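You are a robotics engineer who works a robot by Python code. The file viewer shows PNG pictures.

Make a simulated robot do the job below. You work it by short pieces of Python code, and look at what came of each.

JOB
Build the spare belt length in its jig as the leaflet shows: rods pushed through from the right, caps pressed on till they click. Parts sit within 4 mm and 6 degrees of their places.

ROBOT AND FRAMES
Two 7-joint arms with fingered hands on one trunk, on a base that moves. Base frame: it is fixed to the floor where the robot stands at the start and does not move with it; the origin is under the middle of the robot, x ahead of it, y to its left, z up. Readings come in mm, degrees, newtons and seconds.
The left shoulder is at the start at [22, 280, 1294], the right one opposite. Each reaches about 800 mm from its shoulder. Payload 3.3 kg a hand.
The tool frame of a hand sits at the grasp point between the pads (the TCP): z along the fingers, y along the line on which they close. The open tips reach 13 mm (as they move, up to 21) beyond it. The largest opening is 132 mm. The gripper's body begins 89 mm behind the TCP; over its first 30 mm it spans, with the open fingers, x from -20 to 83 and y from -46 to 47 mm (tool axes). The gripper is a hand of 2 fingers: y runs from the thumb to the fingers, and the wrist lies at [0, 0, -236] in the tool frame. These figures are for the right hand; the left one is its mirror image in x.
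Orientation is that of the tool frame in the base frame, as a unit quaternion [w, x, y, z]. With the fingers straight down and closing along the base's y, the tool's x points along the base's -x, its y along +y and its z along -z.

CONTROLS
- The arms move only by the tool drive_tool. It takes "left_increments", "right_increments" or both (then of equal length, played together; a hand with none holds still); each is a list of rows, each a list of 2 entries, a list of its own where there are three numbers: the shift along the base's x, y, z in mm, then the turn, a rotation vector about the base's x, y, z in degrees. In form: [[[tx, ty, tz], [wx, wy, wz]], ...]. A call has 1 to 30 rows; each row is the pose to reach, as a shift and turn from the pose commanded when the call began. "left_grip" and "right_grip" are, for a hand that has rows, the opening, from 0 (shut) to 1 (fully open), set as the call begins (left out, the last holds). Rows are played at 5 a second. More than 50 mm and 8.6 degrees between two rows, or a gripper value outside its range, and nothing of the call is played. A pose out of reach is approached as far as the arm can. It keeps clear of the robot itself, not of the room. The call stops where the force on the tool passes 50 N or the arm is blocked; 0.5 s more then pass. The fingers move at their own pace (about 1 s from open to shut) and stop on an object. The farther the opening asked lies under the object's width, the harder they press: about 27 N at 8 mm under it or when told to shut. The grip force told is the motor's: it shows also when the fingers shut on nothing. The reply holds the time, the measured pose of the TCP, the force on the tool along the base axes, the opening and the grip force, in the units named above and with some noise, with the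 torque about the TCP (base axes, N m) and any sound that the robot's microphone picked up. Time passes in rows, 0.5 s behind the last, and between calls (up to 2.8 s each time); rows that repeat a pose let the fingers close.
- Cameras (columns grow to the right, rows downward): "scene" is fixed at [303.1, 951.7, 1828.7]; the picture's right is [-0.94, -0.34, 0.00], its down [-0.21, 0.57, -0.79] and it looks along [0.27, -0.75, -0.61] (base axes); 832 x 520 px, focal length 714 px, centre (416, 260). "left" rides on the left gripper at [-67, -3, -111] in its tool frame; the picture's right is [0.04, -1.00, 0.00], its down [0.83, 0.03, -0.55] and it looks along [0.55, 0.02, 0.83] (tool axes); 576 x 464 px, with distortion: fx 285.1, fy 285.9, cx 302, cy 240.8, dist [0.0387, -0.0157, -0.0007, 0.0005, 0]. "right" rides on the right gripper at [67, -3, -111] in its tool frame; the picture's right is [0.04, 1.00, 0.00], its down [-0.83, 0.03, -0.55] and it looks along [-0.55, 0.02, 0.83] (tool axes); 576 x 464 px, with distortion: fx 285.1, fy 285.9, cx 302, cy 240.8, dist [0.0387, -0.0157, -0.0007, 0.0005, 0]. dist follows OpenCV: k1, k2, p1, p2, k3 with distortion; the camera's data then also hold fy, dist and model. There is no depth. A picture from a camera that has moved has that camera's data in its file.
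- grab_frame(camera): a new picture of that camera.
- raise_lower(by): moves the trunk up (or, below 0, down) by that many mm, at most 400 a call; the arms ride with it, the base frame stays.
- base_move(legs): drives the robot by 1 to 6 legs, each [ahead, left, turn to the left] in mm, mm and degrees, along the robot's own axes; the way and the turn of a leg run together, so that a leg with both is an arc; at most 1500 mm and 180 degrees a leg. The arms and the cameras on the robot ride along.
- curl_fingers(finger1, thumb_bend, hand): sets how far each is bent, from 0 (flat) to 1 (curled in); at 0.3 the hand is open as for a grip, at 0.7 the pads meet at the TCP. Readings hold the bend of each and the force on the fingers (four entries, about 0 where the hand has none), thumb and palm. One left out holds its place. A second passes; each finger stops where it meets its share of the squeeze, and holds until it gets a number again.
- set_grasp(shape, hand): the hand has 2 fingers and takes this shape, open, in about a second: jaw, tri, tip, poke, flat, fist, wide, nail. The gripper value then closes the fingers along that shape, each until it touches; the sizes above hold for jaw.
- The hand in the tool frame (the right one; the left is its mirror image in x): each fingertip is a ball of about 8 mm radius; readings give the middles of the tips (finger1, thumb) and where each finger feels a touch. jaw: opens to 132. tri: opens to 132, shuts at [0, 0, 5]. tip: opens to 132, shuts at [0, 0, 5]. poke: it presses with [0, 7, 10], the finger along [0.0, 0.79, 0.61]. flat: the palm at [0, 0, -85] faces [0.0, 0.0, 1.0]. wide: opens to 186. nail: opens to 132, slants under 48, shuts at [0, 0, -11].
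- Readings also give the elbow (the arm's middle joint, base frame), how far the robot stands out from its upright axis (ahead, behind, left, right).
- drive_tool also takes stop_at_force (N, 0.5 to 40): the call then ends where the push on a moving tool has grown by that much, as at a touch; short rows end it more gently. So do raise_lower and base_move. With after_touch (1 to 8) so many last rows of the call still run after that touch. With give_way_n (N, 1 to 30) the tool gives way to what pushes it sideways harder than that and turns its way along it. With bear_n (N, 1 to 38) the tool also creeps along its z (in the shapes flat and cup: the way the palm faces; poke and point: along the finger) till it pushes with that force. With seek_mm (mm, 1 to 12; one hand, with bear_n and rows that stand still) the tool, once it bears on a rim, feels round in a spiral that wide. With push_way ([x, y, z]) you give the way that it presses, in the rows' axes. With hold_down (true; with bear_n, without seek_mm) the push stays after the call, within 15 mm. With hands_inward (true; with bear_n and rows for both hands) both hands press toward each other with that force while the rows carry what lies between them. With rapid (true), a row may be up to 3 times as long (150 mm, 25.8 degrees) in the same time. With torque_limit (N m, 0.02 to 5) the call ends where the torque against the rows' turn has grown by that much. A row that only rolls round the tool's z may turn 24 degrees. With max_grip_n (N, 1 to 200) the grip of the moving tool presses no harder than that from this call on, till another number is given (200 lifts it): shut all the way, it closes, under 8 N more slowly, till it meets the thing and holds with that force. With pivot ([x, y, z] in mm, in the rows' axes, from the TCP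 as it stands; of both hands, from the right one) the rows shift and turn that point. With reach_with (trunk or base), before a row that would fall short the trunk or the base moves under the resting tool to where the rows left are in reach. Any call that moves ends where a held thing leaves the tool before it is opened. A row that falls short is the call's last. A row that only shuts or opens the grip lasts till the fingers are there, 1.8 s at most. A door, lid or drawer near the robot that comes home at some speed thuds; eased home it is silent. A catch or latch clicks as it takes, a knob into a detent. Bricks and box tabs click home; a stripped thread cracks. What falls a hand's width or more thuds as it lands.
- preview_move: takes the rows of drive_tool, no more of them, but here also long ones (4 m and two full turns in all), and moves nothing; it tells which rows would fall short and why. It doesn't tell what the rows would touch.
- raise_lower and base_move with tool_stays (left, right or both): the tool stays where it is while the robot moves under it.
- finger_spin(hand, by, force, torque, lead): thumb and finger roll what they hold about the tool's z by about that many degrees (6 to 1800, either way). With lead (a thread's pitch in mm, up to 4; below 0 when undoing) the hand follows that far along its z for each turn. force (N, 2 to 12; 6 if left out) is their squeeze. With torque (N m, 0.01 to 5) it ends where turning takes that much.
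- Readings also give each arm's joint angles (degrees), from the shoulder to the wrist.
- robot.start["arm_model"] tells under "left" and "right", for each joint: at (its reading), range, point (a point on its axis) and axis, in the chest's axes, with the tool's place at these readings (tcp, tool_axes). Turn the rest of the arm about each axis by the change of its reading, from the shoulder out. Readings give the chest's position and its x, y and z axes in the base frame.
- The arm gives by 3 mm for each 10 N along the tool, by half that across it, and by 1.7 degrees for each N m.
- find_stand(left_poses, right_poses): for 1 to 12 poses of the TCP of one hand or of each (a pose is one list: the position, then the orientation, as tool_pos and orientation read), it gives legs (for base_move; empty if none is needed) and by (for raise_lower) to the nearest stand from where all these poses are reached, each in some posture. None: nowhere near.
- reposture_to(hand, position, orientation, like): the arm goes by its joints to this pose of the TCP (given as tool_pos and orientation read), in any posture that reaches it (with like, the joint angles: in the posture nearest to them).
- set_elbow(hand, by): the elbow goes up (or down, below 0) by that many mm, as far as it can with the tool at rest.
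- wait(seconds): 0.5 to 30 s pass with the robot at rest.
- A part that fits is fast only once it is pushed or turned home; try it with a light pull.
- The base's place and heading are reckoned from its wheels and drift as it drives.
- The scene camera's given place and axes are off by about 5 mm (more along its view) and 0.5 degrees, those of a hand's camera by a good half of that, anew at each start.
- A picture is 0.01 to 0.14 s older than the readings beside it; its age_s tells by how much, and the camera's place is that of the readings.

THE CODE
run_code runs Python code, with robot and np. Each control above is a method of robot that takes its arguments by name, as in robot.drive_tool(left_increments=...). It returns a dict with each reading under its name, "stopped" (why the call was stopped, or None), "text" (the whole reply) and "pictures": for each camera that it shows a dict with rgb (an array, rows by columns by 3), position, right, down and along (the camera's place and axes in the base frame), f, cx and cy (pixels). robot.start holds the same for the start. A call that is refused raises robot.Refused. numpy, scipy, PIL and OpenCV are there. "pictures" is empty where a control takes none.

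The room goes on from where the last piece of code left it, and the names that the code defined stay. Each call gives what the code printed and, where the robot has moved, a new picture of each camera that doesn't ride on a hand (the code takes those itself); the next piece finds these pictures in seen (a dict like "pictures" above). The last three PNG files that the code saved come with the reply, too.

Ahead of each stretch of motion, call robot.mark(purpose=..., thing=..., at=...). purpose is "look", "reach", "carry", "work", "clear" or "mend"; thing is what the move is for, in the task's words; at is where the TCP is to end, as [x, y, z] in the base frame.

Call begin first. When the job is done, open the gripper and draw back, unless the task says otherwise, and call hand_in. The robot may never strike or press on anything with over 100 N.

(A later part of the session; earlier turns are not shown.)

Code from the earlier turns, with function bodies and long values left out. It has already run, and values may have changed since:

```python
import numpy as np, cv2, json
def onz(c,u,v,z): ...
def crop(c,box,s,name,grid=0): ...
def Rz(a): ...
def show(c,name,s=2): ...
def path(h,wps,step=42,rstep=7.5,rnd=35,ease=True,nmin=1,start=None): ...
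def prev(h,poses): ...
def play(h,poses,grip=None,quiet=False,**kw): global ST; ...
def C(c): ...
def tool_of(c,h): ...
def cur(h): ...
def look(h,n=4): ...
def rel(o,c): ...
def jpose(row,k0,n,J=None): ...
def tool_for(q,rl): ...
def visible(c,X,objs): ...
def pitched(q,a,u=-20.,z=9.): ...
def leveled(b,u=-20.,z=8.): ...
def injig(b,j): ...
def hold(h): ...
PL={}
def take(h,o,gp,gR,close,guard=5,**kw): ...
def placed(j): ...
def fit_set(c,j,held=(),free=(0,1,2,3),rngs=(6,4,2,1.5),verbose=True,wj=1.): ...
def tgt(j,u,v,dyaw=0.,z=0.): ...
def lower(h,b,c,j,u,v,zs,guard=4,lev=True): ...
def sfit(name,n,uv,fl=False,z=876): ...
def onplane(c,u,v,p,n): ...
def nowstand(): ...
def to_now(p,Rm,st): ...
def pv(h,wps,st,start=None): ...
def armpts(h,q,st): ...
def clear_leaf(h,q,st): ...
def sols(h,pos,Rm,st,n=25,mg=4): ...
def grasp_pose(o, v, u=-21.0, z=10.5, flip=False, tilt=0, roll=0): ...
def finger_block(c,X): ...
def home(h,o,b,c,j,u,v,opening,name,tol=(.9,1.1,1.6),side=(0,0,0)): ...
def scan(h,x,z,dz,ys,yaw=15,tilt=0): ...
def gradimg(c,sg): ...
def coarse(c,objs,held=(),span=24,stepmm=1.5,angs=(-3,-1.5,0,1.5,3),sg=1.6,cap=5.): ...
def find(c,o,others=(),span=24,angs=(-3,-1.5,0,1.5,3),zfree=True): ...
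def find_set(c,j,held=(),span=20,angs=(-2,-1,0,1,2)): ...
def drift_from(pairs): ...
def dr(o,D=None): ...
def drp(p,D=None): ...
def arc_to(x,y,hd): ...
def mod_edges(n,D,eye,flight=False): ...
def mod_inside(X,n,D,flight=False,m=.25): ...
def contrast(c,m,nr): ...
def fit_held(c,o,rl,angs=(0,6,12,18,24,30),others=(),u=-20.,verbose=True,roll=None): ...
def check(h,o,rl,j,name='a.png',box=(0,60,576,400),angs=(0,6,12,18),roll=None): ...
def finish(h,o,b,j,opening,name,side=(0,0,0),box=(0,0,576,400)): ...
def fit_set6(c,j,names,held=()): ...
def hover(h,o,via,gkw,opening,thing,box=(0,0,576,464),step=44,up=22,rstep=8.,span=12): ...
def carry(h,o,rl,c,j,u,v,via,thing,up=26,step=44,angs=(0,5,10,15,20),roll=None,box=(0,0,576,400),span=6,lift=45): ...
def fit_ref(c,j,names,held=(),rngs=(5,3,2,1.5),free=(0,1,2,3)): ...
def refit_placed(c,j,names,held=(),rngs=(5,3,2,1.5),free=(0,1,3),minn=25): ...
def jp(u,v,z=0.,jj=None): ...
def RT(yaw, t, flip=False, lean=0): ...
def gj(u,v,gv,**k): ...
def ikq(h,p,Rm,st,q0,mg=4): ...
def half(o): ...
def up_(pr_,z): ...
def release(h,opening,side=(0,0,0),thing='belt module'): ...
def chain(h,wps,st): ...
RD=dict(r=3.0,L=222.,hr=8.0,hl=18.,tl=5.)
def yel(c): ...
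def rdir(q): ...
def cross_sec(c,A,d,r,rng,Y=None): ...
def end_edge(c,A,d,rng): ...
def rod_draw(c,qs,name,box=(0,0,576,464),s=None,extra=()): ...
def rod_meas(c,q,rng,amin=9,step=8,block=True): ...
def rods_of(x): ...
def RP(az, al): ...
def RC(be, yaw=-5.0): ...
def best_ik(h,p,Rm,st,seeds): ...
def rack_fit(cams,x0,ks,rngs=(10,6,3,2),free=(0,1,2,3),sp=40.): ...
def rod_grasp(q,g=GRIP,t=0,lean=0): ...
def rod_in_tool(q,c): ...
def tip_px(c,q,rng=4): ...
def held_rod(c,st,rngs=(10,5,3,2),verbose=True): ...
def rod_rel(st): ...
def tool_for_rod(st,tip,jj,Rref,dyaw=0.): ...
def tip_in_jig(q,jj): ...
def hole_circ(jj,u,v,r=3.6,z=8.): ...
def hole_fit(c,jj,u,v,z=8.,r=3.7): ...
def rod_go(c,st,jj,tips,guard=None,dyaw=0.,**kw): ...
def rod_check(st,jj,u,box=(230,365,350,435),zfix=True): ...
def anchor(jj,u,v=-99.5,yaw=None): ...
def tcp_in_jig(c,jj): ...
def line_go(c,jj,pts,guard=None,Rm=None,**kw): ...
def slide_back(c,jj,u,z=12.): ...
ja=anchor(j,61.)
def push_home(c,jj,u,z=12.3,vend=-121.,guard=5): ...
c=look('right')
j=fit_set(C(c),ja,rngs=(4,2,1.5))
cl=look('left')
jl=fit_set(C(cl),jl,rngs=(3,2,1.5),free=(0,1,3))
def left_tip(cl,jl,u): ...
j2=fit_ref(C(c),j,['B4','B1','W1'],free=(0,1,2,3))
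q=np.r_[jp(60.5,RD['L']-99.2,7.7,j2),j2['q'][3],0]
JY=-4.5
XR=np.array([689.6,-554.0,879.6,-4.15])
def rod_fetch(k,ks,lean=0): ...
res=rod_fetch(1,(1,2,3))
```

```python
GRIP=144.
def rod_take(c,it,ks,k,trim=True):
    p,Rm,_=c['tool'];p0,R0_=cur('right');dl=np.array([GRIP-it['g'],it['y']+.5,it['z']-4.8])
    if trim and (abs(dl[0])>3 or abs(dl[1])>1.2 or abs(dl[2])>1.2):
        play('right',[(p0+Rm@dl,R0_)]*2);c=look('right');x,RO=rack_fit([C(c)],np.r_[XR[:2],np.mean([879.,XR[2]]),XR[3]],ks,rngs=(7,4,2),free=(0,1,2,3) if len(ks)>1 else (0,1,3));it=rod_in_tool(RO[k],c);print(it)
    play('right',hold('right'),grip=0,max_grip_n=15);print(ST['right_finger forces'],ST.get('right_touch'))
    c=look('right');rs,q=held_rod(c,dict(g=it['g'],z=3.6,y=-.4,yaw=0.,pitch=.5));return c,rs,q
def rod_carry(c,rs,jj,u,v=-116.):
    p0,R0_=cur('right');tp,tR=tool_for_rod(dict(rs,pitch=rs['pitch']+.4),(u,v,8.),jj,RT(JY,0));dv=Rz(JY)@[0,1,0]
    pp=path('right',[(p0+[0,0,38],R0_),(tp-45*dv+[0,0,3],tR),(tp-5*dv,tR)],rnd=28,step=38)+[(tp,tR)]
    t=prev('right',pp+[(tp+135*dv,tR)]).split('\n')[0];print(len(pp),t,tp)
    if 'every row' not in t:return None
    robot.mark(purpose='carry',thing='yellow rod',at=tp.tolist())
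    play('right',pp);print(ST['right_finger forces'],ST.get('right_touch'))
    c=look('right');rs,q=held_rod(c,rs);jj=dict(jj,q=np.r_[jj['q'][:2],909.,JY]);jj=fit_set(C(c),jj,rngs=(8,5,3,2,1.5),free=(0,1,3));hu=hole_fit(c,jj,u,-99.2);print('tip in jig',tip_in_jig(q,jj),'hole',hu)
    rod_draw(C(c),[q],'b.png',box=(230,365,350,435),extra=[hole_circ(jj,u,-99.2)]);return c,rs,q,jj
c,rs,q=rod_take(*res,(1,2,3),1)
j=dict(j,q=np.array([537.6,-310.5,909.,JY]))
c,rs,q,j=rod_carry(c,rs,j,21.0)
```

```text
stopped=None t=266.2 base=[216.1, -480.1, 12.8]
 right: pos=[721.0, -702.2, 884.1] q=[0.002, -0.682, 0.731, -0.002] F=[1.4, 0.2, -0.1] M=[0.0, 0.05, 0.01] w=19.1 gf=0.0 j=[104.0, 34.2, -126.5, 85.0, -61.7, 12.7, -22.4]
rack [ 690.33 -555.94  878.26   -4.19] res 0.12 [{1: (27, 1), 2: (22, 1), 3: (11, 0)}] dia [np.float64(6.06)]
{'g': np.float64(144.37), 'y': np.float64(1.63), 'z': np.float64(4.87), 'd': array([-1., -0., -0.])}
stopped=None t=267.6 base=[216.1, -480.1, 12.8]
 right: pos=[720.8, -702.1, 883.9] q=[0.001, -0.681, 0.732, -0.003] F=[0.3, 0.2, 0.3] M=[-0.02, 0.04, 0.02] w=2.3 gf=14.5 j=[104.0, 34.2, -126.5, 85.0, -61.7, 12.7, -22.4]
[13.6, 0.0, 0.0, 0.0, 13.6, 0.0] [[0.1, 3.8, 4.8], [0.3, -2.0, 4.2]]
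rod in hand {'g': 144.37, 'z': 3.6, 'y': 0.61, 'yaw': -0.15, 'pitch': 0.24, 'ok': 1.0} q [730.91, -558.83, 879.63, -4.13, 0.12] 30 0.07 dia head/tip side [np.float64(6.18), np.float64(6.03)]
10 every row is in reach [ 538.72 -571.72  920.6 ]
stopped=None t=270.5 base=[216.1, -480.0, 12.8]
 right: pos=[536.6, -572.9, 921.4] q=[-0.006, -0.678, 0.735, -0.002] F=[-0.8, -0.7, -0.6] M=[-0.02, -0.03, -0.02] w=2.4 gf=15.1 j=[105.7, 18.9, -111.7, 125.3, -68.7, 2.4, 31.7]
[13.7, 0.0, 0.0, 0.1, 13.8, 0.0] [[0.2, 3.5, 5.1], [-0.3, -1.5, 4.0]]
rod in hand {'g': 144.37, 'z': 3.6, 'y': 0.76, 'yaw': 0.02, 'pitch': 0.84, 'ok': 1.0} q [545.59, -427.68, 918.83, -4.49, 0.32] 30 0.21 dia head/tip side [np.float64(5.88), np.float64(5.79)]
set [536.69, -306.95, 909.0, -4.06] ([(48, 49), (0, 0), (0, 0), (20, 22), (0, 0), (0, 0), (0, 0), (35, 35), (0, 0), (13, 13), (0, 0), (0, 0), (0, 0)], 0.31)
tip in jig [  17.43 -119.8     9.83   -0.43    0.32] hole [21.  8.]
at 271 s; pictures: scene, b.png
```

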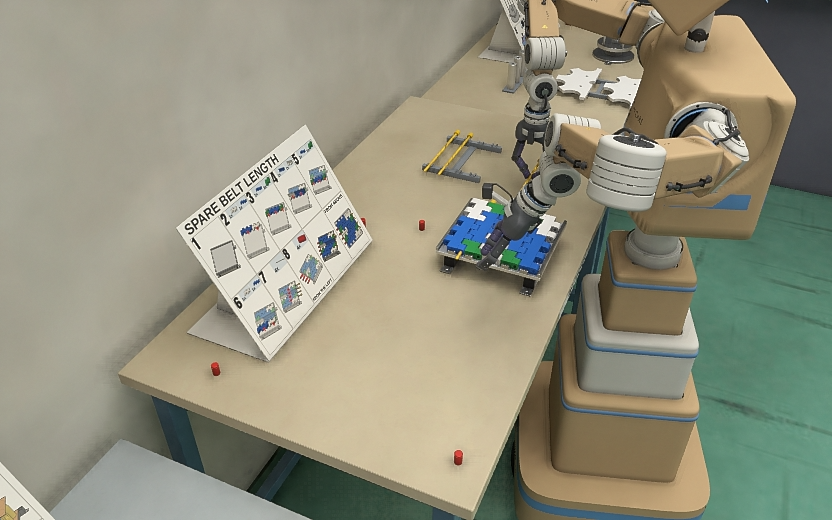

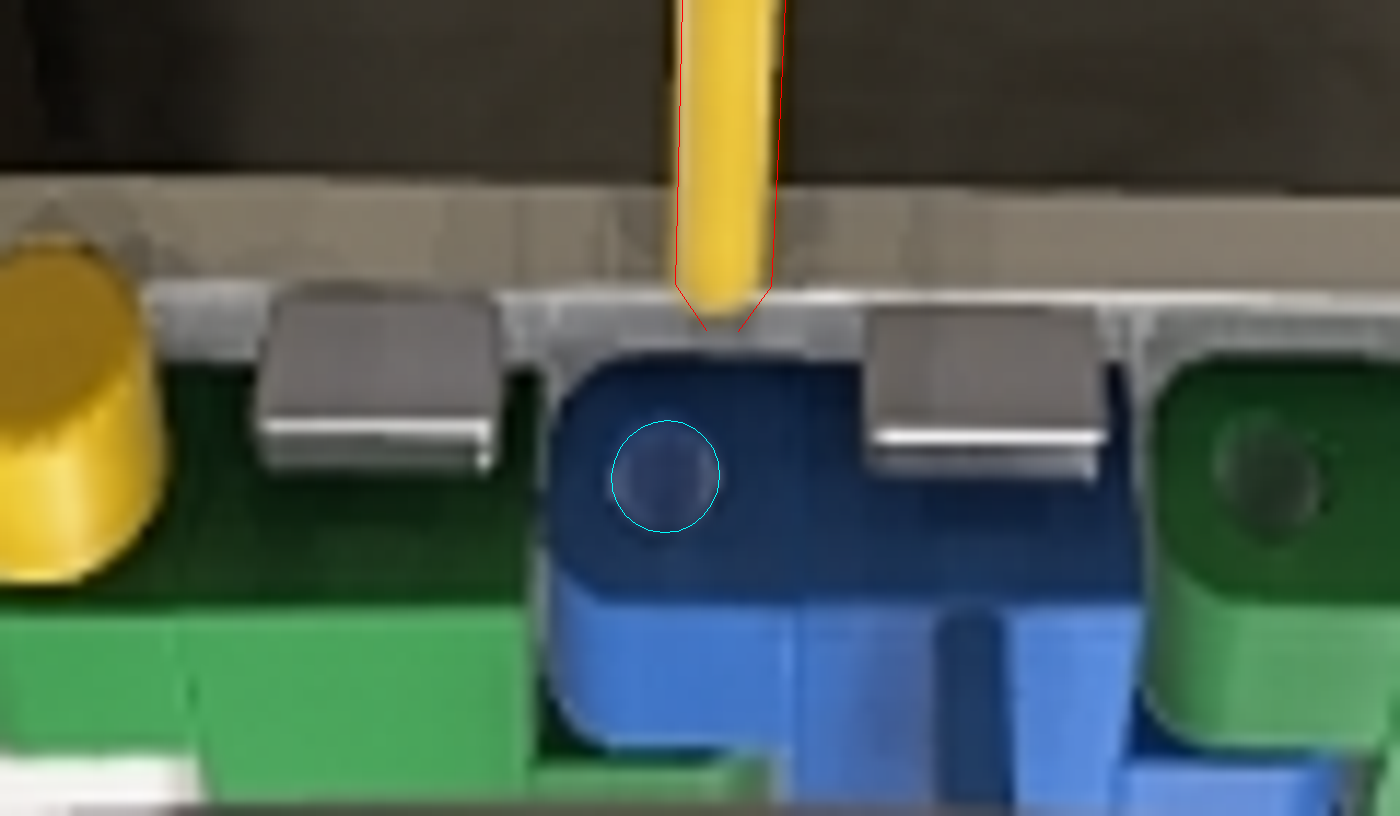

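```python
def yel(c):
    if '_y2' not in c:
        a=c['rgb'].astype(np.float32);c['_y2']=(np.minimum(a[...,0],a[...,1]*1.25)-a[...,2])/225.
    return c['_y2']
rs,q=held_rod(c,rs)
for fr in ((0,1,3),(0,1,2,3)):
    jj=fit_set(C(c),j,rngs=(3,2,1.5),free=fr);print('tip in jig',tip_in_jig(q,jj))
    jj=fit_ref(C(c),j,[],rngs=(3,2,1.5),free=fr);print('  jig only',tip_in_jig(q,jj))
print(ST['right_tool_pos'],c['tool'][0])
rod_draw(C(c),[q],'b.png',box=(230,365,350,435),extra=[hole_circ(jj,21,-99.2)])
```

```text
rod in hand {'g': 144.37, 'z': 3.6, 'y': 0.74, 'yaw': -0.07, 'pitch': 0.45, 'ok': 1.0} q [545.81, -427.7, 917.84, -4.57, -0.07] 30 0.03 dia head/tip side [np.float64(5.59), np.float64(5.36)]
set [536.6, -306.94, 909.0, -4.01] ([(48, 49), (0, 0), (0, 0), (20, 22), (0, 0), (0, 0), (0, 0), (35, 35), (0, 0), (13, 13), (0, 0), (0, 0), (0, 0)], 0.32)
tip in jig [  17.63 -119.81    8.84   -0.56   -0.07]
set [538.8, -307.15, 909.0, -5.16] ([(48, 49)], 0.37)
  jig only [  17.82 -119.43    8.84    0.59   -0.07]
set [537.16, -308.89, 909.99, -4.42] ([(47, 49), (0, 0), (0, 0), (19, 21), (0, 0), (0, 0), (0, 0), (35, 35), (0, 0), (13, 13), (0, 0), (0, 0), (0, 0)], 0.31)
tip in jig [  17.78 -117.79    7.85   -0.15   -0.07]
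set [538.86, -309.06, 910.06, -5.29] ([(48, 49)], 0.36)
  jig only [  17.86 -117.49    7.77    0.73   -0.07]
[536.6, -572.9, 921.4] [ 535.08 -571.64  921.62]
at 271 s; pictures: b.png
```

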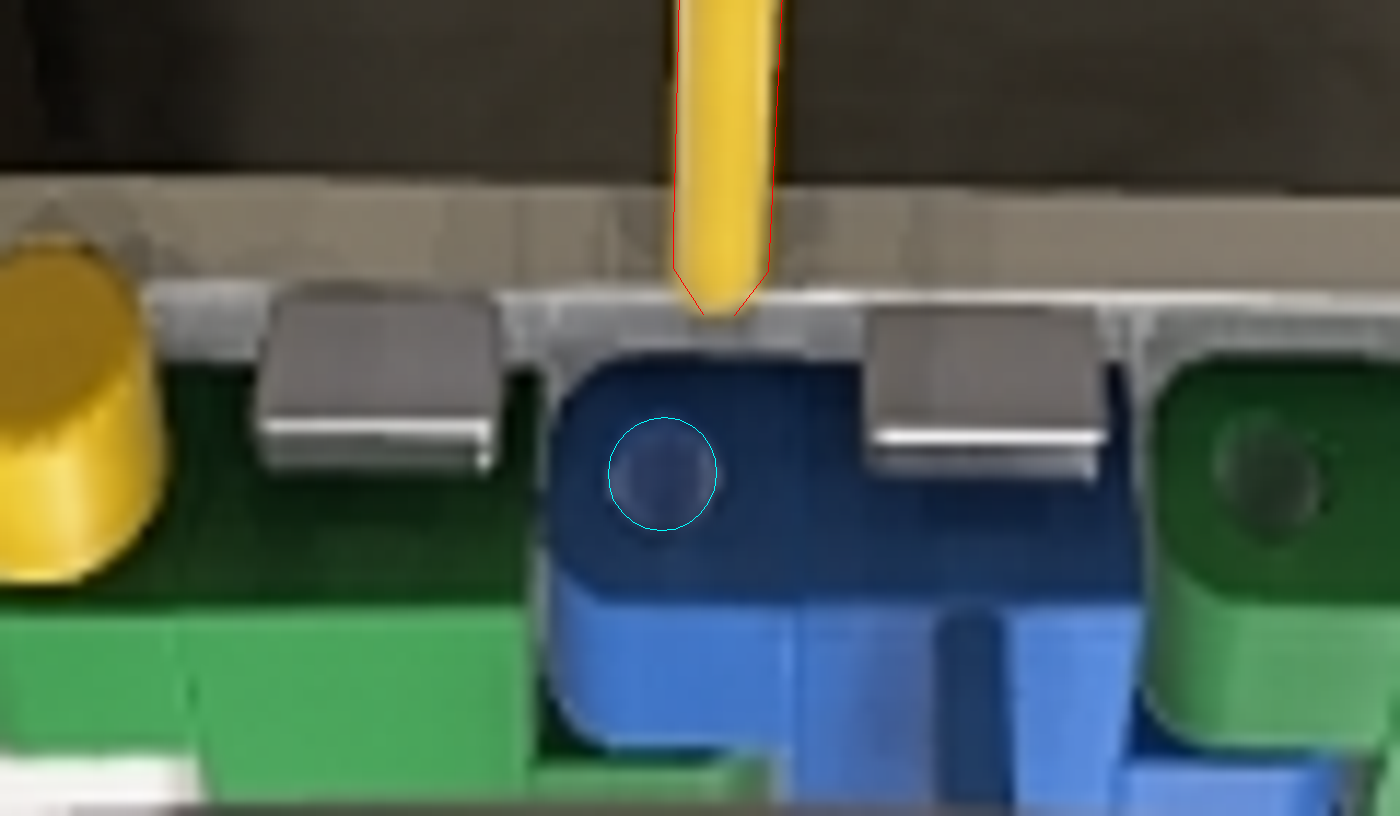

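```python
j=fit_set(C(c),j,rngs=(3,2,1.5));ja=anchor(j,21.)
robot.mark(purpose='work',thing='yellow rod',at=jp(21,-126,12).tolist())
r=rod_go(c,rs,ja,[(19.6,-113,8.),(20.5,-107,8.),(20.5,-104.3,8.),(20.5,-104,8.)])
c,rs,q,j=rod_check(rs,ja,21.,zfix=False)
```

```text
set [537.16, -308.89, 909.99, -4.42] ([(47, 49), (0, 0), (0, 0), (19, 21), (0, 0), (0, 0), (0, 0), (35, 35), (0, 0), (13, 13), (0, 0), (0, 0), (0, 0)], 0.31)
stopped=None t=271.7 base=[216.1, -480.1, 12.8]
 right: pos=[542.1, -558.2, 921.6] q=[-0.006, -0.678, 0.735, -0.002] F=[-0.2, 0.5, 0.5] M=[0.0, 0.01, -0.01] w=2.4 gf=14.9 j=[105.4, 16.5, -111.1, 121.7, -68.8, 3.6, 30.8]
rod in hand {'g': 144.37, 'z': 3.6, 'y': 0.74, 'yaw': -0.07, 'pitch': 0.36, 'ok': 1.0} q [551.44, -414.05, 916.95, -4.58, -0.18] 30 0.03 dia head/tip side [np.float64(5.59), np.float64(5.35)]
set [536.52, -309.62, 909.12, -4.06] ([(42, 49), (0, 0), (1, 2), (36, 39), (0, 0), (0, 0), (0, 0), (44, 46), (0, 0), (11, 11), (0, 0), (0, 0), (0, 0)], 0.26)
tip in jig [  22.27 -103.11    7.83   -0.52   -0.18]
at 272 s; pictures: scene, b.png
```

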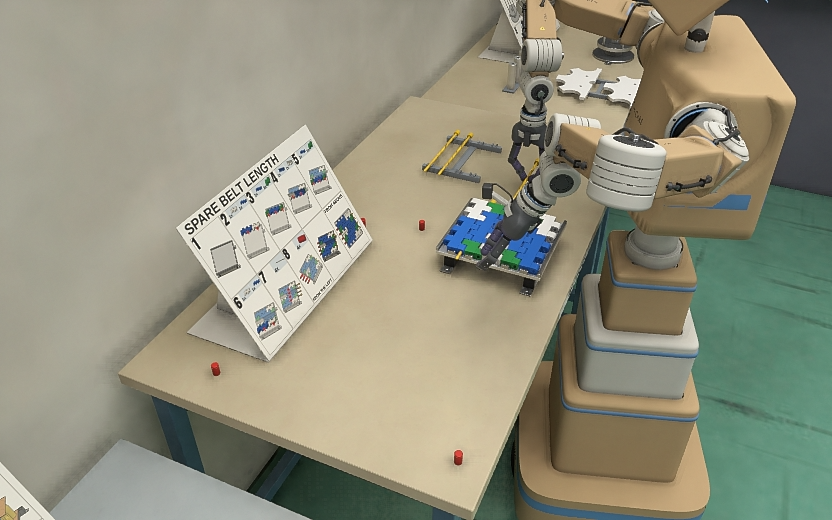

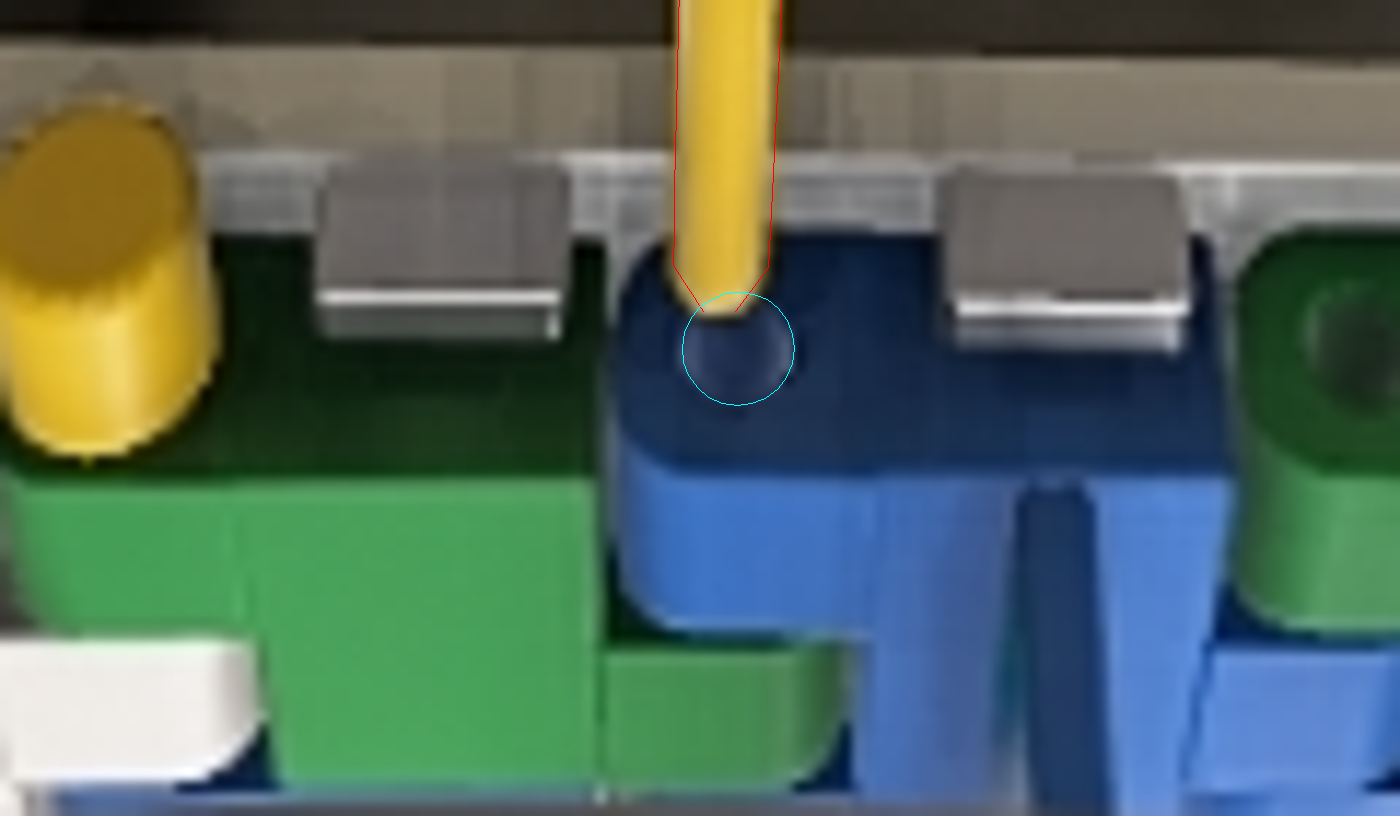

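```python
def thread(c,rs,jj,u0,u,guard=4):
    ja=anchor(jj,u,yaw=-4.7);vend=-126+rs['g']
    tips=[(u0,-102,8.),(u0,-99,8.),(u0,-95,8.),((u0+u)/2,-88,8.),(u,-80,8.)]+[(u,v,8.) for v in np.linspace(-70,vend,8)]
    r=rod_go(c,rs,ja,tips,guard=guard)
    c=look('right');crop(c,(130,130,470,430),3.6,'b.png');jj=fit_set(C(c),ja,rngs=(5,3,2,1.5));print(tcp_in_jig(c,jj),ST['right_finger forces'],ST.get('right_touch'));return c,jj,r
c,j,r=thread(c,rs,j,21.5,20.8)
```

```text
stopped=None t=277.3 base=[216.1, -480.1, 12.8]
 right: pos=[550.8, -435.8, 920.8] q=[-0.002, -0.678, 0.735, 0.0] F=[0.1, -0.5, 0.4] M=[-0.01, -0.02, 0.0] w=2.3 gf=14.7 j=[104.0, -5.2, -109.4, 94.1, -68.6, 11.7, 26.8]
set [537.29, -309.77, 910.0, -4.29] ([(36, 41), (6, 7), (23, 23), (52, 52), (0, 0), (98, 99), (27, 27), (162, 164), (0, 0), (5, 5), (13, 13), (0, 0), (17, 17)], 0.39)
[  22.15 -125.63   11.34] [13.9, 0.0, 0.0, 0.0, 14.0, 0.1] [[-0.3, 4.7, 5.5], [0.0, -1.7, 4.9]]
at 277 s; pictures: scene, b.png
```

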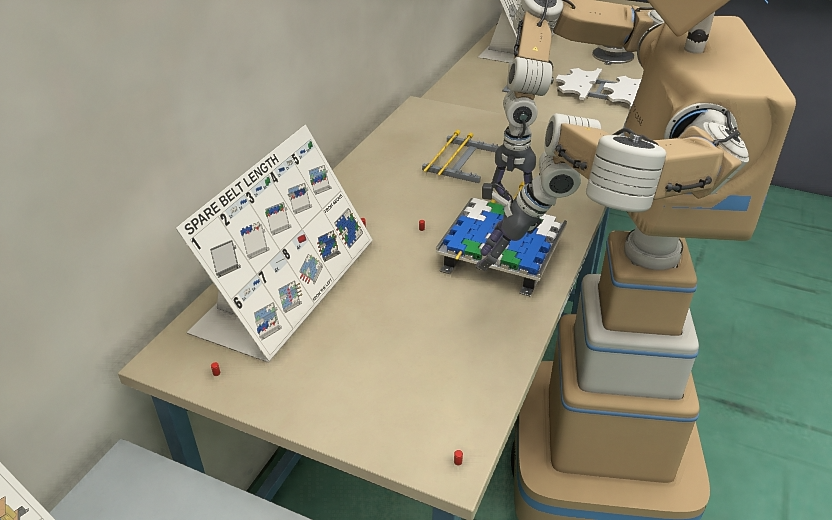

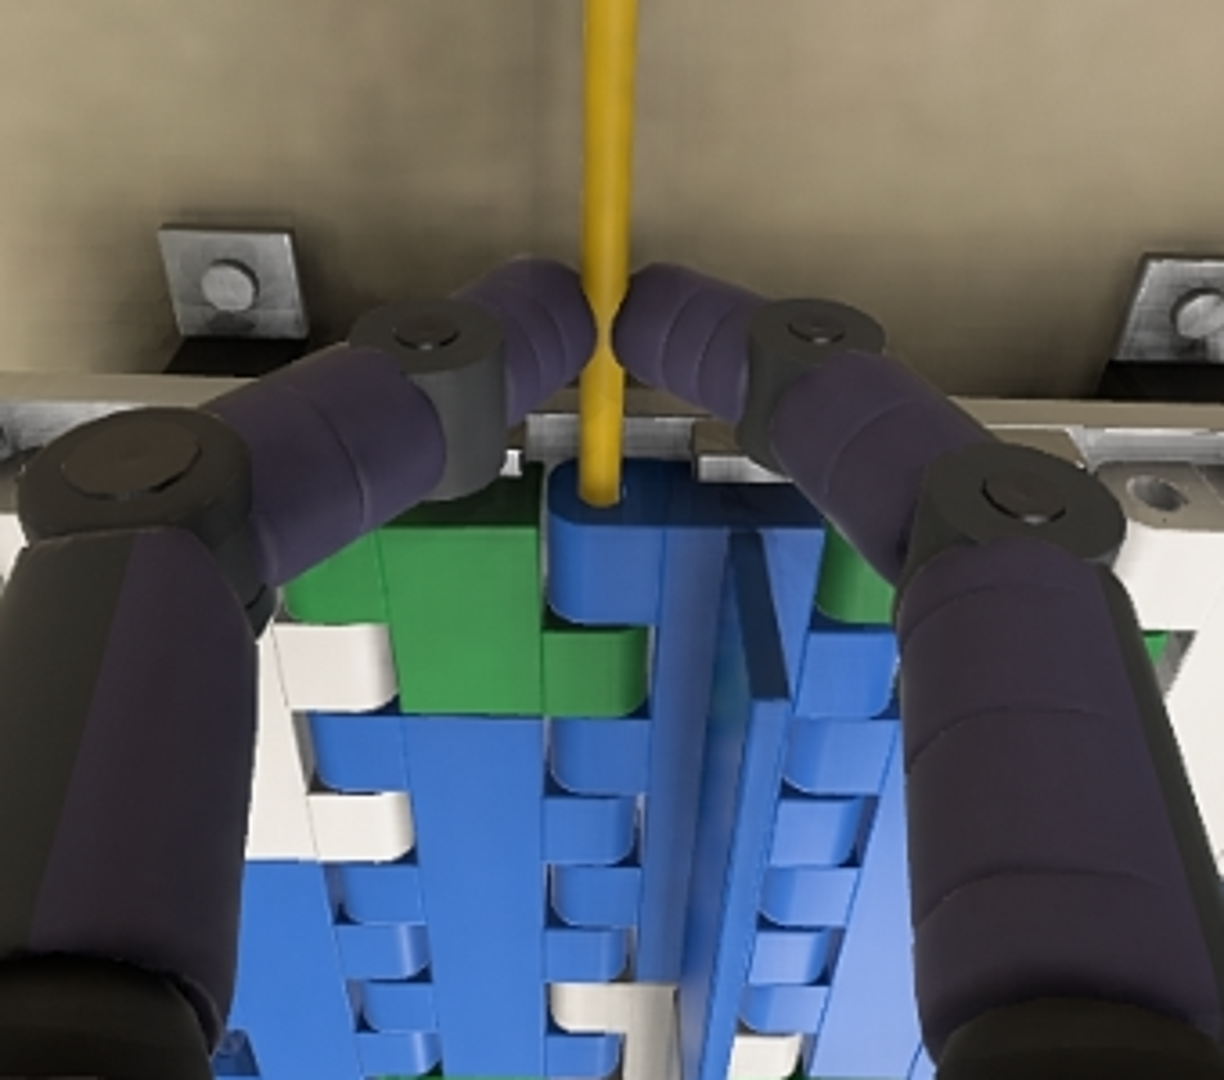

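```python
def head_pos(c,jj,u,v0=-222.):
    q=np.r_[jp(u,v0+RD['L']+RD['hl'],7.6,jj),jj['q'][3],0];d=rdir(q);out=[]
    for a in (RD['L']+8,RD['L']-20):
        m=cross_sec(C(c),q[:3]-a*d,d,RD['hr'] if a>RD['L'] else 2.8,8)
        if m:out.append(round(float((Rz(-jj['q'][3])@(onz(C(c),*m[0],jj['q'][2]+7.6)-jj['q'][:3]))[0]),1))
    return out
def finish_rod(c,jj,u):
    slide_back(c,anchor(jj,u),u-.3)
    c=look('right');show(c,'a.png',1.5);jj=fit_set(C(c),anchor(jj,u),rngs=(6,4,2,1.5));ja=anchor(jj,u);hp=head_pos(c,ja,u);print('tcp',tcp_in_jig(c,ja),'head u',hp)
    if not hp or abs(hp[0]-u)>3:print('check');return c,jj
    r=push_home(c,ja,hp[0]-.2,vend=-122.2)
    c=look('right');crop(c,(180,130,420,330),5,'b.png');jj=fit_set(C(c),ja,rngs=(4,2,1.5));print(tcp_in_jig(c,jj),ST['right_finger forces'],ST.get('right_touch'))
    cl=look('left');crop(cl,(380,60,576,360),3.6,'c.png');return c,jj
c,j=finish_rod(c,j,20.8)
```

```text
stopped=None t=279.8 base=[216.1, -480.0, 12.8]
 right: pos=[539.0, -554.6, 921.2] q=[0.0, -0.678, 0.735, 0.0] F=[0.4, 0.1, 0.4] M=[-0.01, -0.01, 0.03] w=27.8 gf=0.1 j=[106.3, 16.1, -111.6, 122.7, -67.7, 3.3, 32.1]
set [537.15, -309.88, 908.24, -4.46] ([(45, 50), (0, 0), (1, 1), (37, 40), (0, 0), (0, 0), (0, 0), (48, 49), (0, 0), (15, 15), (0, 0), (0, 0), (0, 0)], 0.25)
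tcp [  19.8  -245.25   11.95] head u [22.9, 22.5]
stopped=None t=285.8 base=[216.1, -480.1, 12.8]
 right: pos=[552.0, -430.3, 922.0] q=[-0.002, -0.678, 0.735, -0.001] F=[-0.3, -3.8, 0.8] M=[0.0, 0.02, 0.0] w=0.0 gf=14.8 j=[104.1, -6.3, -109.1, 92.3, -69.1, 12.4, 26.2]
set [538.31, -309.16, 908.87, -4.18] ([(38, 39), (9, 11), (24, 24), (48, 48), (0, 0), (105, 107), (30, 30), (140, 155), (0, 0), (2, 3), (13, 13), (0, 0), (24, 25)], 0.44)
[  22.69 -120.81   12.25] [0.1, 0.0, 0.1, 0.0, 0.0, 0.0] None
at 286 s; pictures: scene, a.png, b.png, c.png
```

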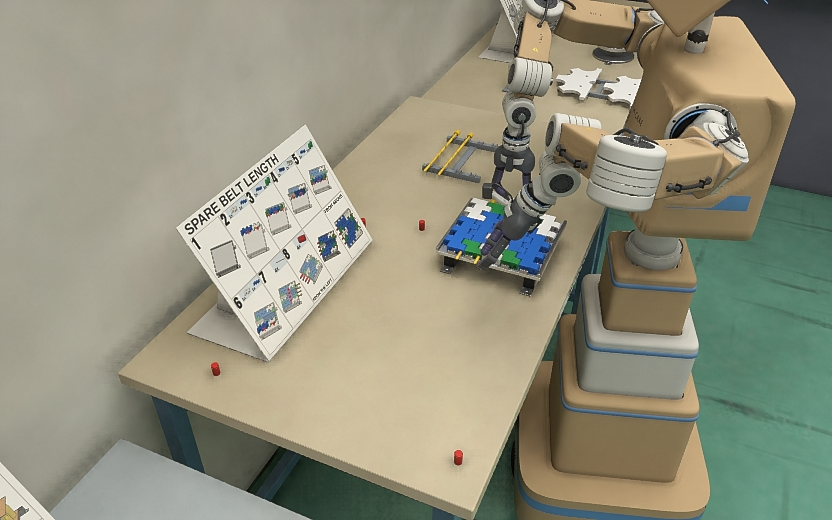

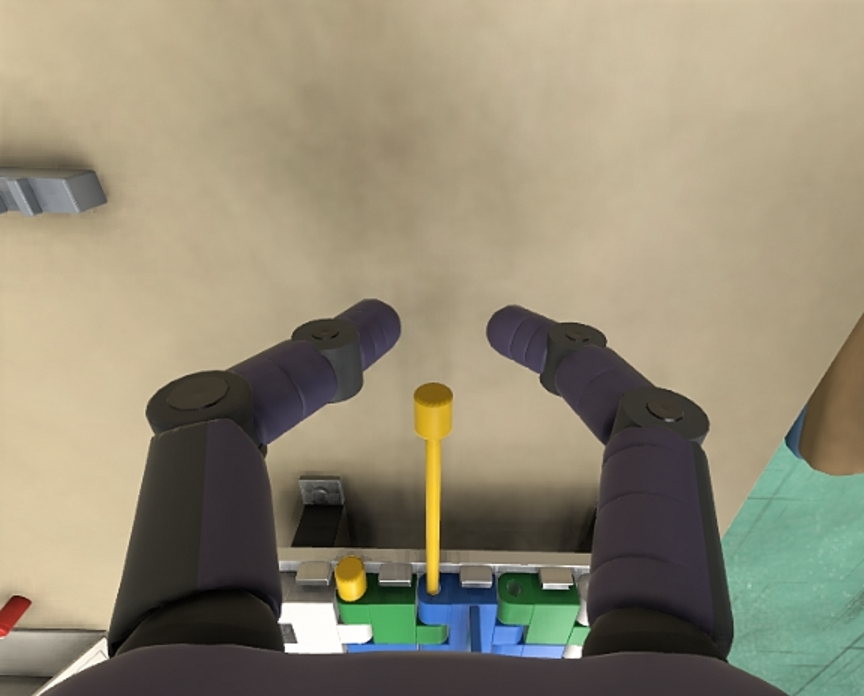

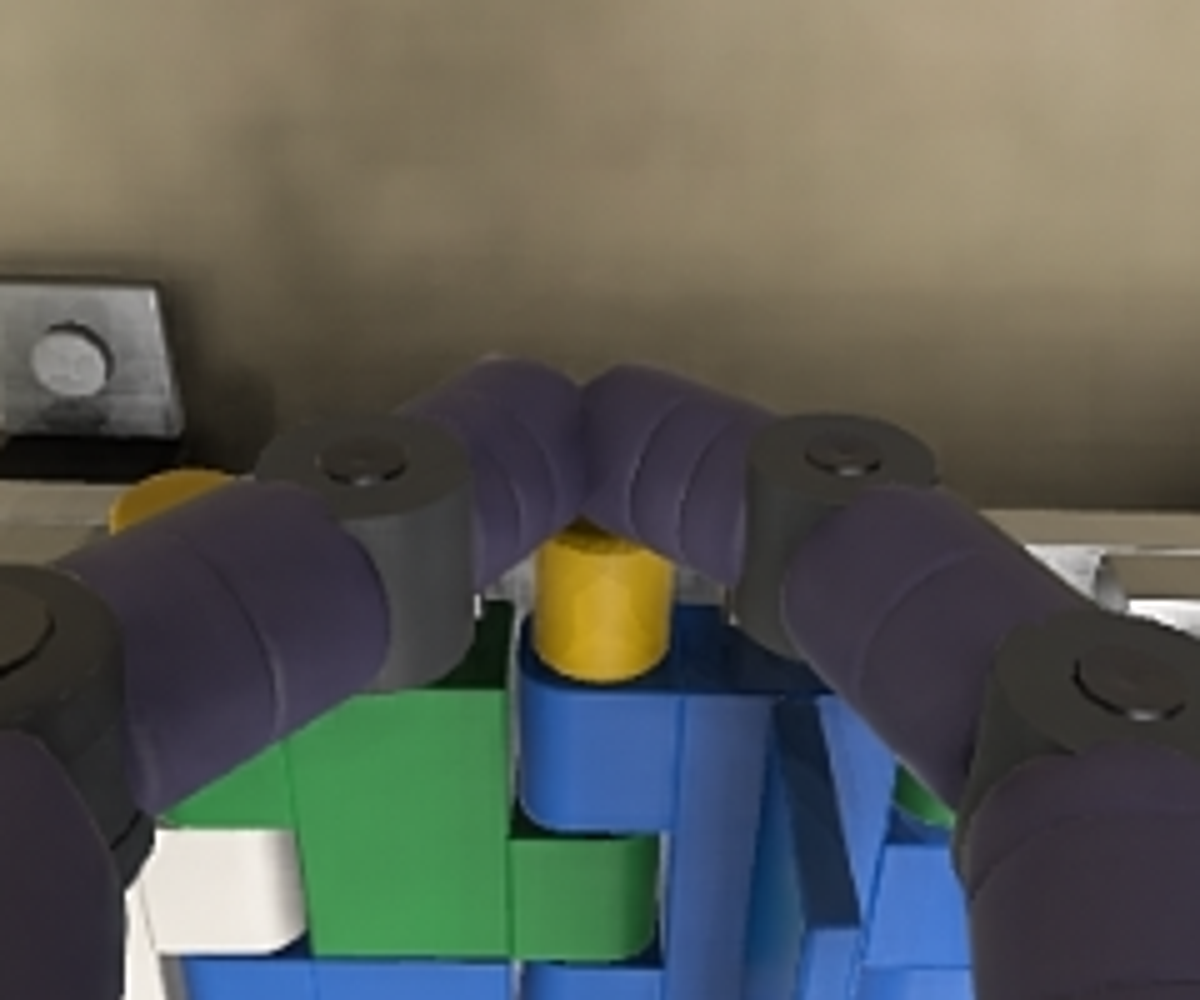

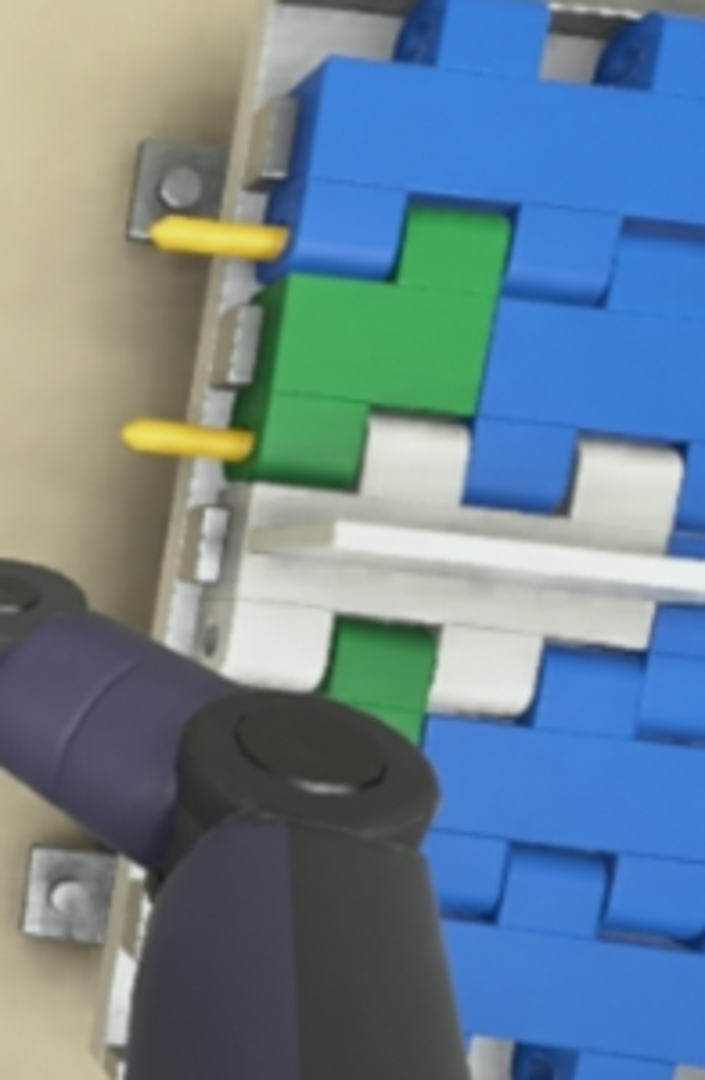

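```python
PL['BF']['uv']=np.array([0.8,-38.4,0.5])
XR=np.array([690.2,-555.3,878.8,-4.15])
res=rod_fetch(2,(2,3))
```

```text
11 every row is in reach
stopped=None t=289.1 base=[216.1, -480.1, 12.8]
 right: pos=[757.3, -700.9, 909.9] q=[0.001, -0.682, 0.731, 0.003] F=[-0.7, 0.1, 0.1] M=[-0.02, 0.01, 0.03] w=18.0 gf=0.1 j=[103.8, 29.5, -124.7, 70.1, -66.4, 20.0, -31.5]
rack [ 689.71 -555.56  878.37   -4.22] res 0.06 [{2: (27, 1), 3: (21, 1)}] dia [np.float64(5.62)]
to go [  0.82  -1.19 -25.94]
stopped=None t=290.6 base=[216.1, -480.1, 12.8]
 right: pos=[759.9, -700.9, 882.9] q=[-0.002, -0.68, 0.733, -0.001] F=[0.0, 0.0, -0.7] M=[0.0, 0.01, 0.0] w=18.0 gf=0.1 j=[100.1, 28.3, -125.2, 67.5, -63.9, 18.7, -31.8]
rack [ 689.32 -555.31  878.83   -4.16] res 0.08 [{2: (27, 1), 3: (22, 1)}] dia [np.float64(5.54)]
{'g': np.float64(140.52), 'y': np.float64(0.19), 'z': np.float64(4.03), 'd': array([-1., -0., -0.])}
at 291 s; pictures: scene, a.png
```

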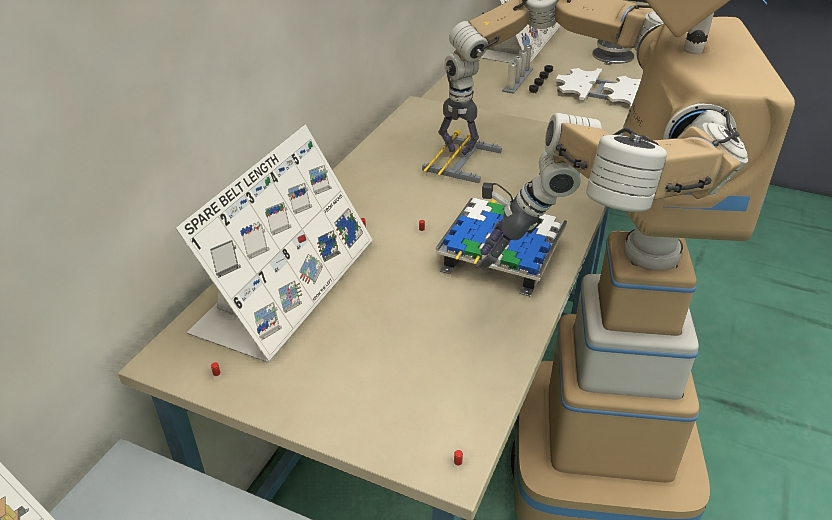

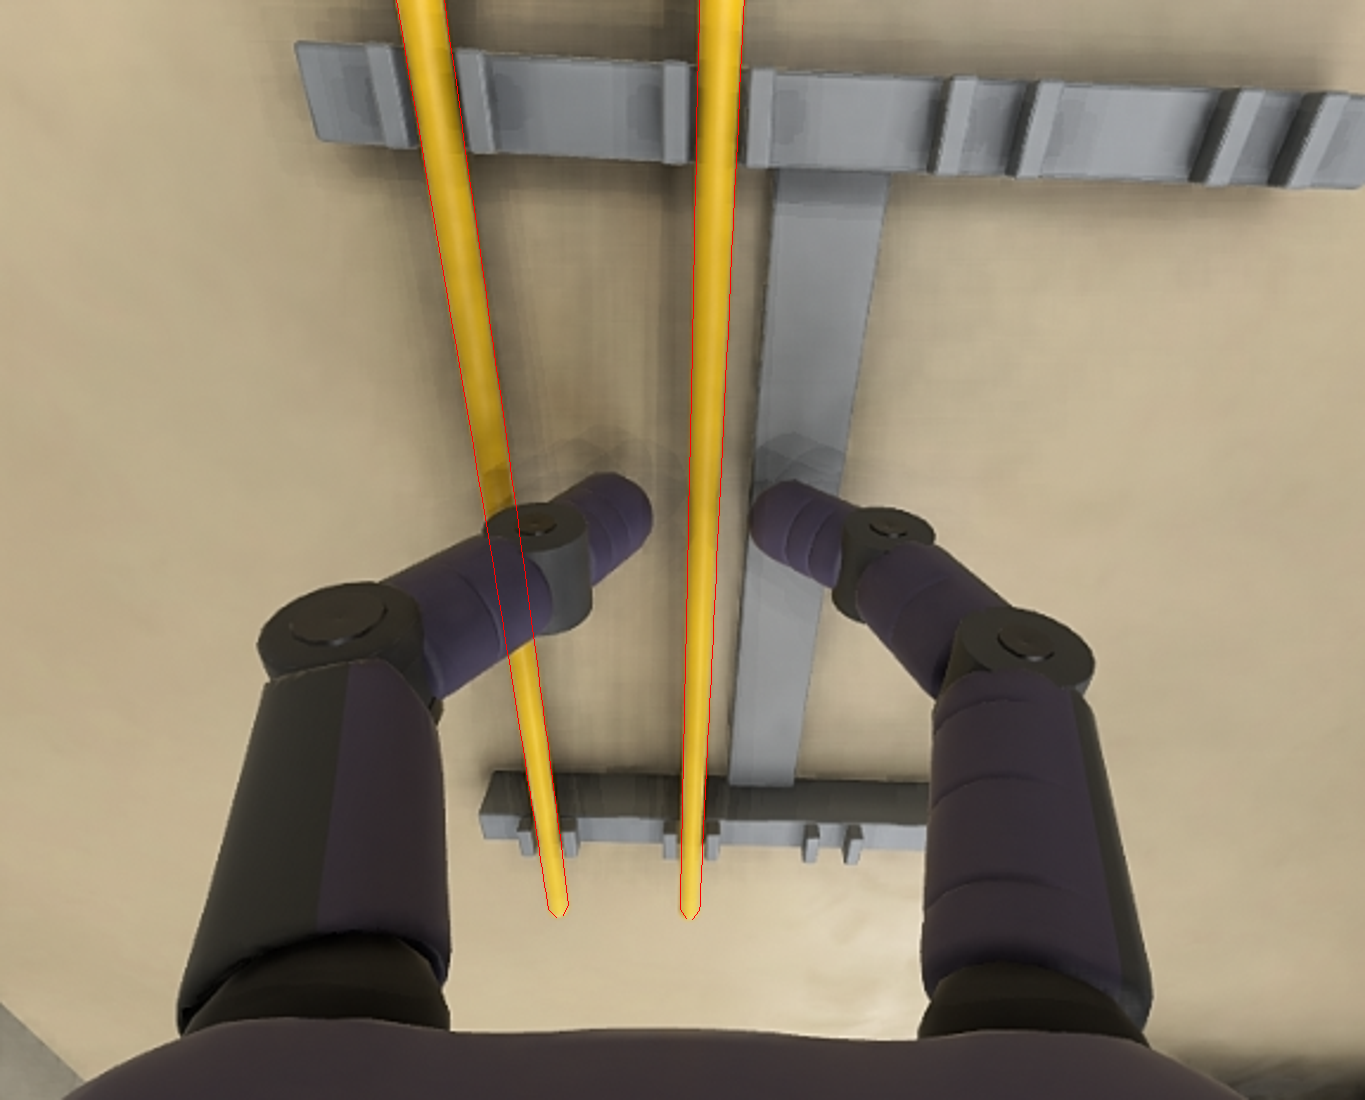

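```python
def rod_carry(c,rs,jj,u,v=-114.,bias=1.8):
    p0,R0_=cur('right');tp,tR=tool_for_rod(dict(rs,pitch=rs['pitch']+.4),(u+bias,v,8.),jj,RT(JY,0));dv=Rz(JY)@[0,1,0]
    pp=path('right',[(p0+[0,0,38],R0_),(tp-45*dv+[0,0,3],tR),(tp-5*dv,tR)],rnd=28,step=38)+[(tp,tR)]
    t=prev('right',pp+[(tp+135*dv,tR)]).split('\n')[0];print(len(pp),t,tp)
    if 'every row' not in t:return None
    robot.mark(purpose='carry',thing='yellow rod',at=tp.tolist())
    play('right',pp);print(ST['right_finger forces'],ST.get('right_touch'))
    c=look('right');rs,q=held_rod(c,rs);jj=fit_set(C(c),jj,rngs=(8,5,3),free=(0,1,3),verbose=False);jj=fit_set(C(c),jj,rngs=(3,2,1.5));hu=hole_fit(c,jj,u,-99.2);print('tip in jig',tip_in_jig(q,jj),'hole',hu)
    rod_draw(C(c),[q],'b.png',box=(230,365,350,435),extra=[hole_circ(jj,u,-99.2)]);return c,rs,q,jj
c,rs,q=rod_take(*res,(2,3),2,trim=False)
j=dict(j,q=np.array([537.4,-309.7,909.2,JY]))
out=rod_carry(c,rs,j,-18.7)
if out:c,rs,q,j=out
```

```text
stopped=None t=292.0 base=[216.1, -480.1, 12.8]
 right: pos=[759.5, -701.1, 883.0] q=[-0.001, -0.68, 0.733, -0.001] F=[-0.4, 0.1, 0.8] M=[-0.04, -0.01, 0.0] w=1.5 gf=15.2 j=[100.1, 28.4, -125.1, 67.8, -63.9, 18.6, -31.7]
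[13.8, 0.0, 0.0, 0.0, 13.9, 0.0] [[0.2, 1.4, 2.8], [0.2, -2.9, 1.3]]
rod in hand {'g': 140.52, 'z': 3.6, 'y': -0.53, 'yaw': -0.1, 'pitch': 1.79, 'ok': 1.0} q [769.5, -561.49, 883.3, -4.15, 1.6] 31 0.06 dia head/tip side [np.float64(5.78), np.float64(5.55)]
12 every row is in reach [ 500.06 -561.93  920.8 ]
stopped=None t=295.6 base=[216.1, -480.0, 12.8]
 right: pos=[502.5, -561.0, 918.0] q=[-0.013, -0.678, 0.735, -0.012] F=[-0.2, -0.1, -0.1] M=[0.0, 0.0, -0.01] w=0.1 gf=15.5 j=[105.2, 12.6, -109.6, 129.6, -70.1, 1.7, 42.4]
[0.1, 0.0, 0.1, 0.1, 0.0, 0.0] None
rod in hand {'g': 140.52, 'z': 3.6, 'y': -0.53, 'yaw': -0.1, 'pitch': 1.79, 'ok': 0.0} q [514.41, -422.85, 913.82, -4.67, -0.26] 0 0.0 dia head/tip side [np.float64(0.0), np.float64(0.0)]
set [537.29, -309.09, 908.06, -3.62] ([(45, 48), (0, 0), (0, 0), (0, 0), (0, 0), (0, 0), (0, 0), (18, 21), (0, 0), (28, 29), (0, 0), (0, 0), (10, 10)], 0.35)
tip in jig [ -15.66 -114.98    5.77   -1.06   -0.26] hole [-19.   8.]
at 296 s; pictures: scene, b.png
```

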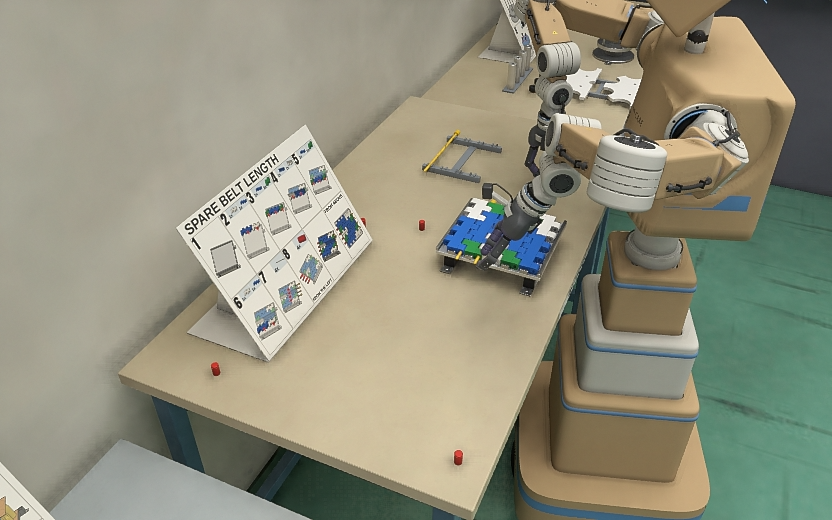

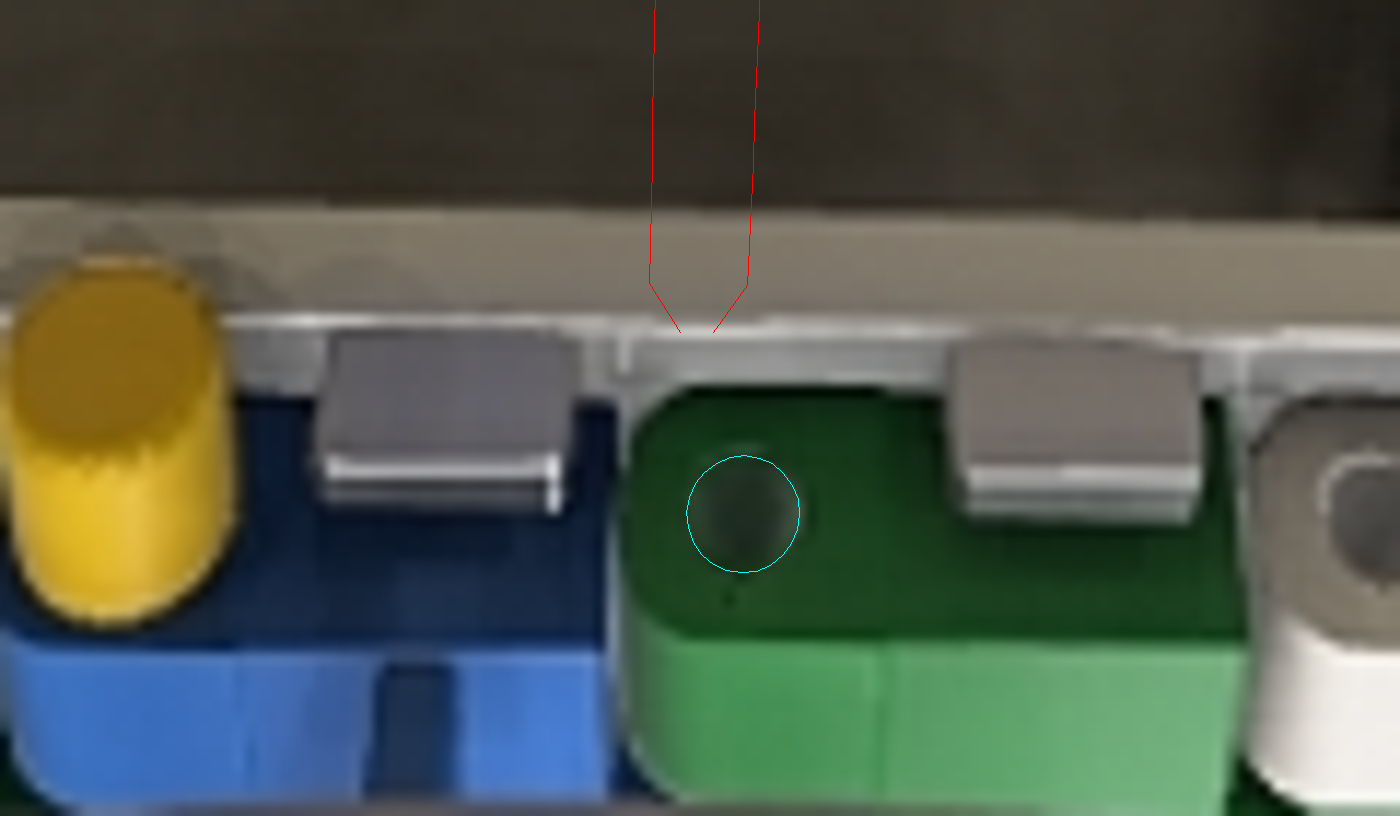

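```python
print(ST['text'][:900])
show(c,'a.png',2);s_=robot.grab_frame(camera='scene')['pictures']['scene'];crop(s_,(400,90,660,260),5,'b.png');cl=look('left');show(cl,'c.png',1.5)
```

```text
clock: 295.6
left_tool_pos: [528.9, -107.7, 1003.6]
left_orientation: [0.257, -0.044, 0.965, 0.011]
left_ft_force: [0.5, 1.0, -0.7]
left_moment: [0.0, 0.01, -0.01]
left_width: 28.3
left_finger_force: 0.0
left_shape: jaw
left_bend: [0.62, 0.62]
left_finger forces: [0.0, 0.0, 0.1, 0.1, 0.1, 0.0]
left_fingertips: [[-0.4, 21.6, 4.5], [0.5, -21.9, 4.9]]
left_joint angles: [121.8, 53.0, -117.9, 140.1, -67.4, -19.4, -104.4]
left_elbow: [299.0, 54.2, 1322.9]
right_tool_pos: [502.5, -561.0, 918.0]
right_orientation: [-0.013, -0.678, 0.735, -0.012]
right_ft_force: [-0.2, -0.1, -0.1]
right_moment: [0.0, 0.0, -0.01]
right_width: 0.1
right_finger_force: 15.5
right_shape: jaw
right_bend: [0.73, 0.72]
right_finger forces: [0.1, 0.0, 0.1, 0.1, 0.0, 0.0]
right_fingertips: [[-0.2, 2.3, 3.6], [0.4, -5.0, 3.1]]
right_joint angles: [105.2, 12.6, -109.6, 129.6, -70.1, 1.7, 42.4]
right_elbow: [586.7, -717.8, 1
at 296 s; pictures: a.png, b.png, c.png
```

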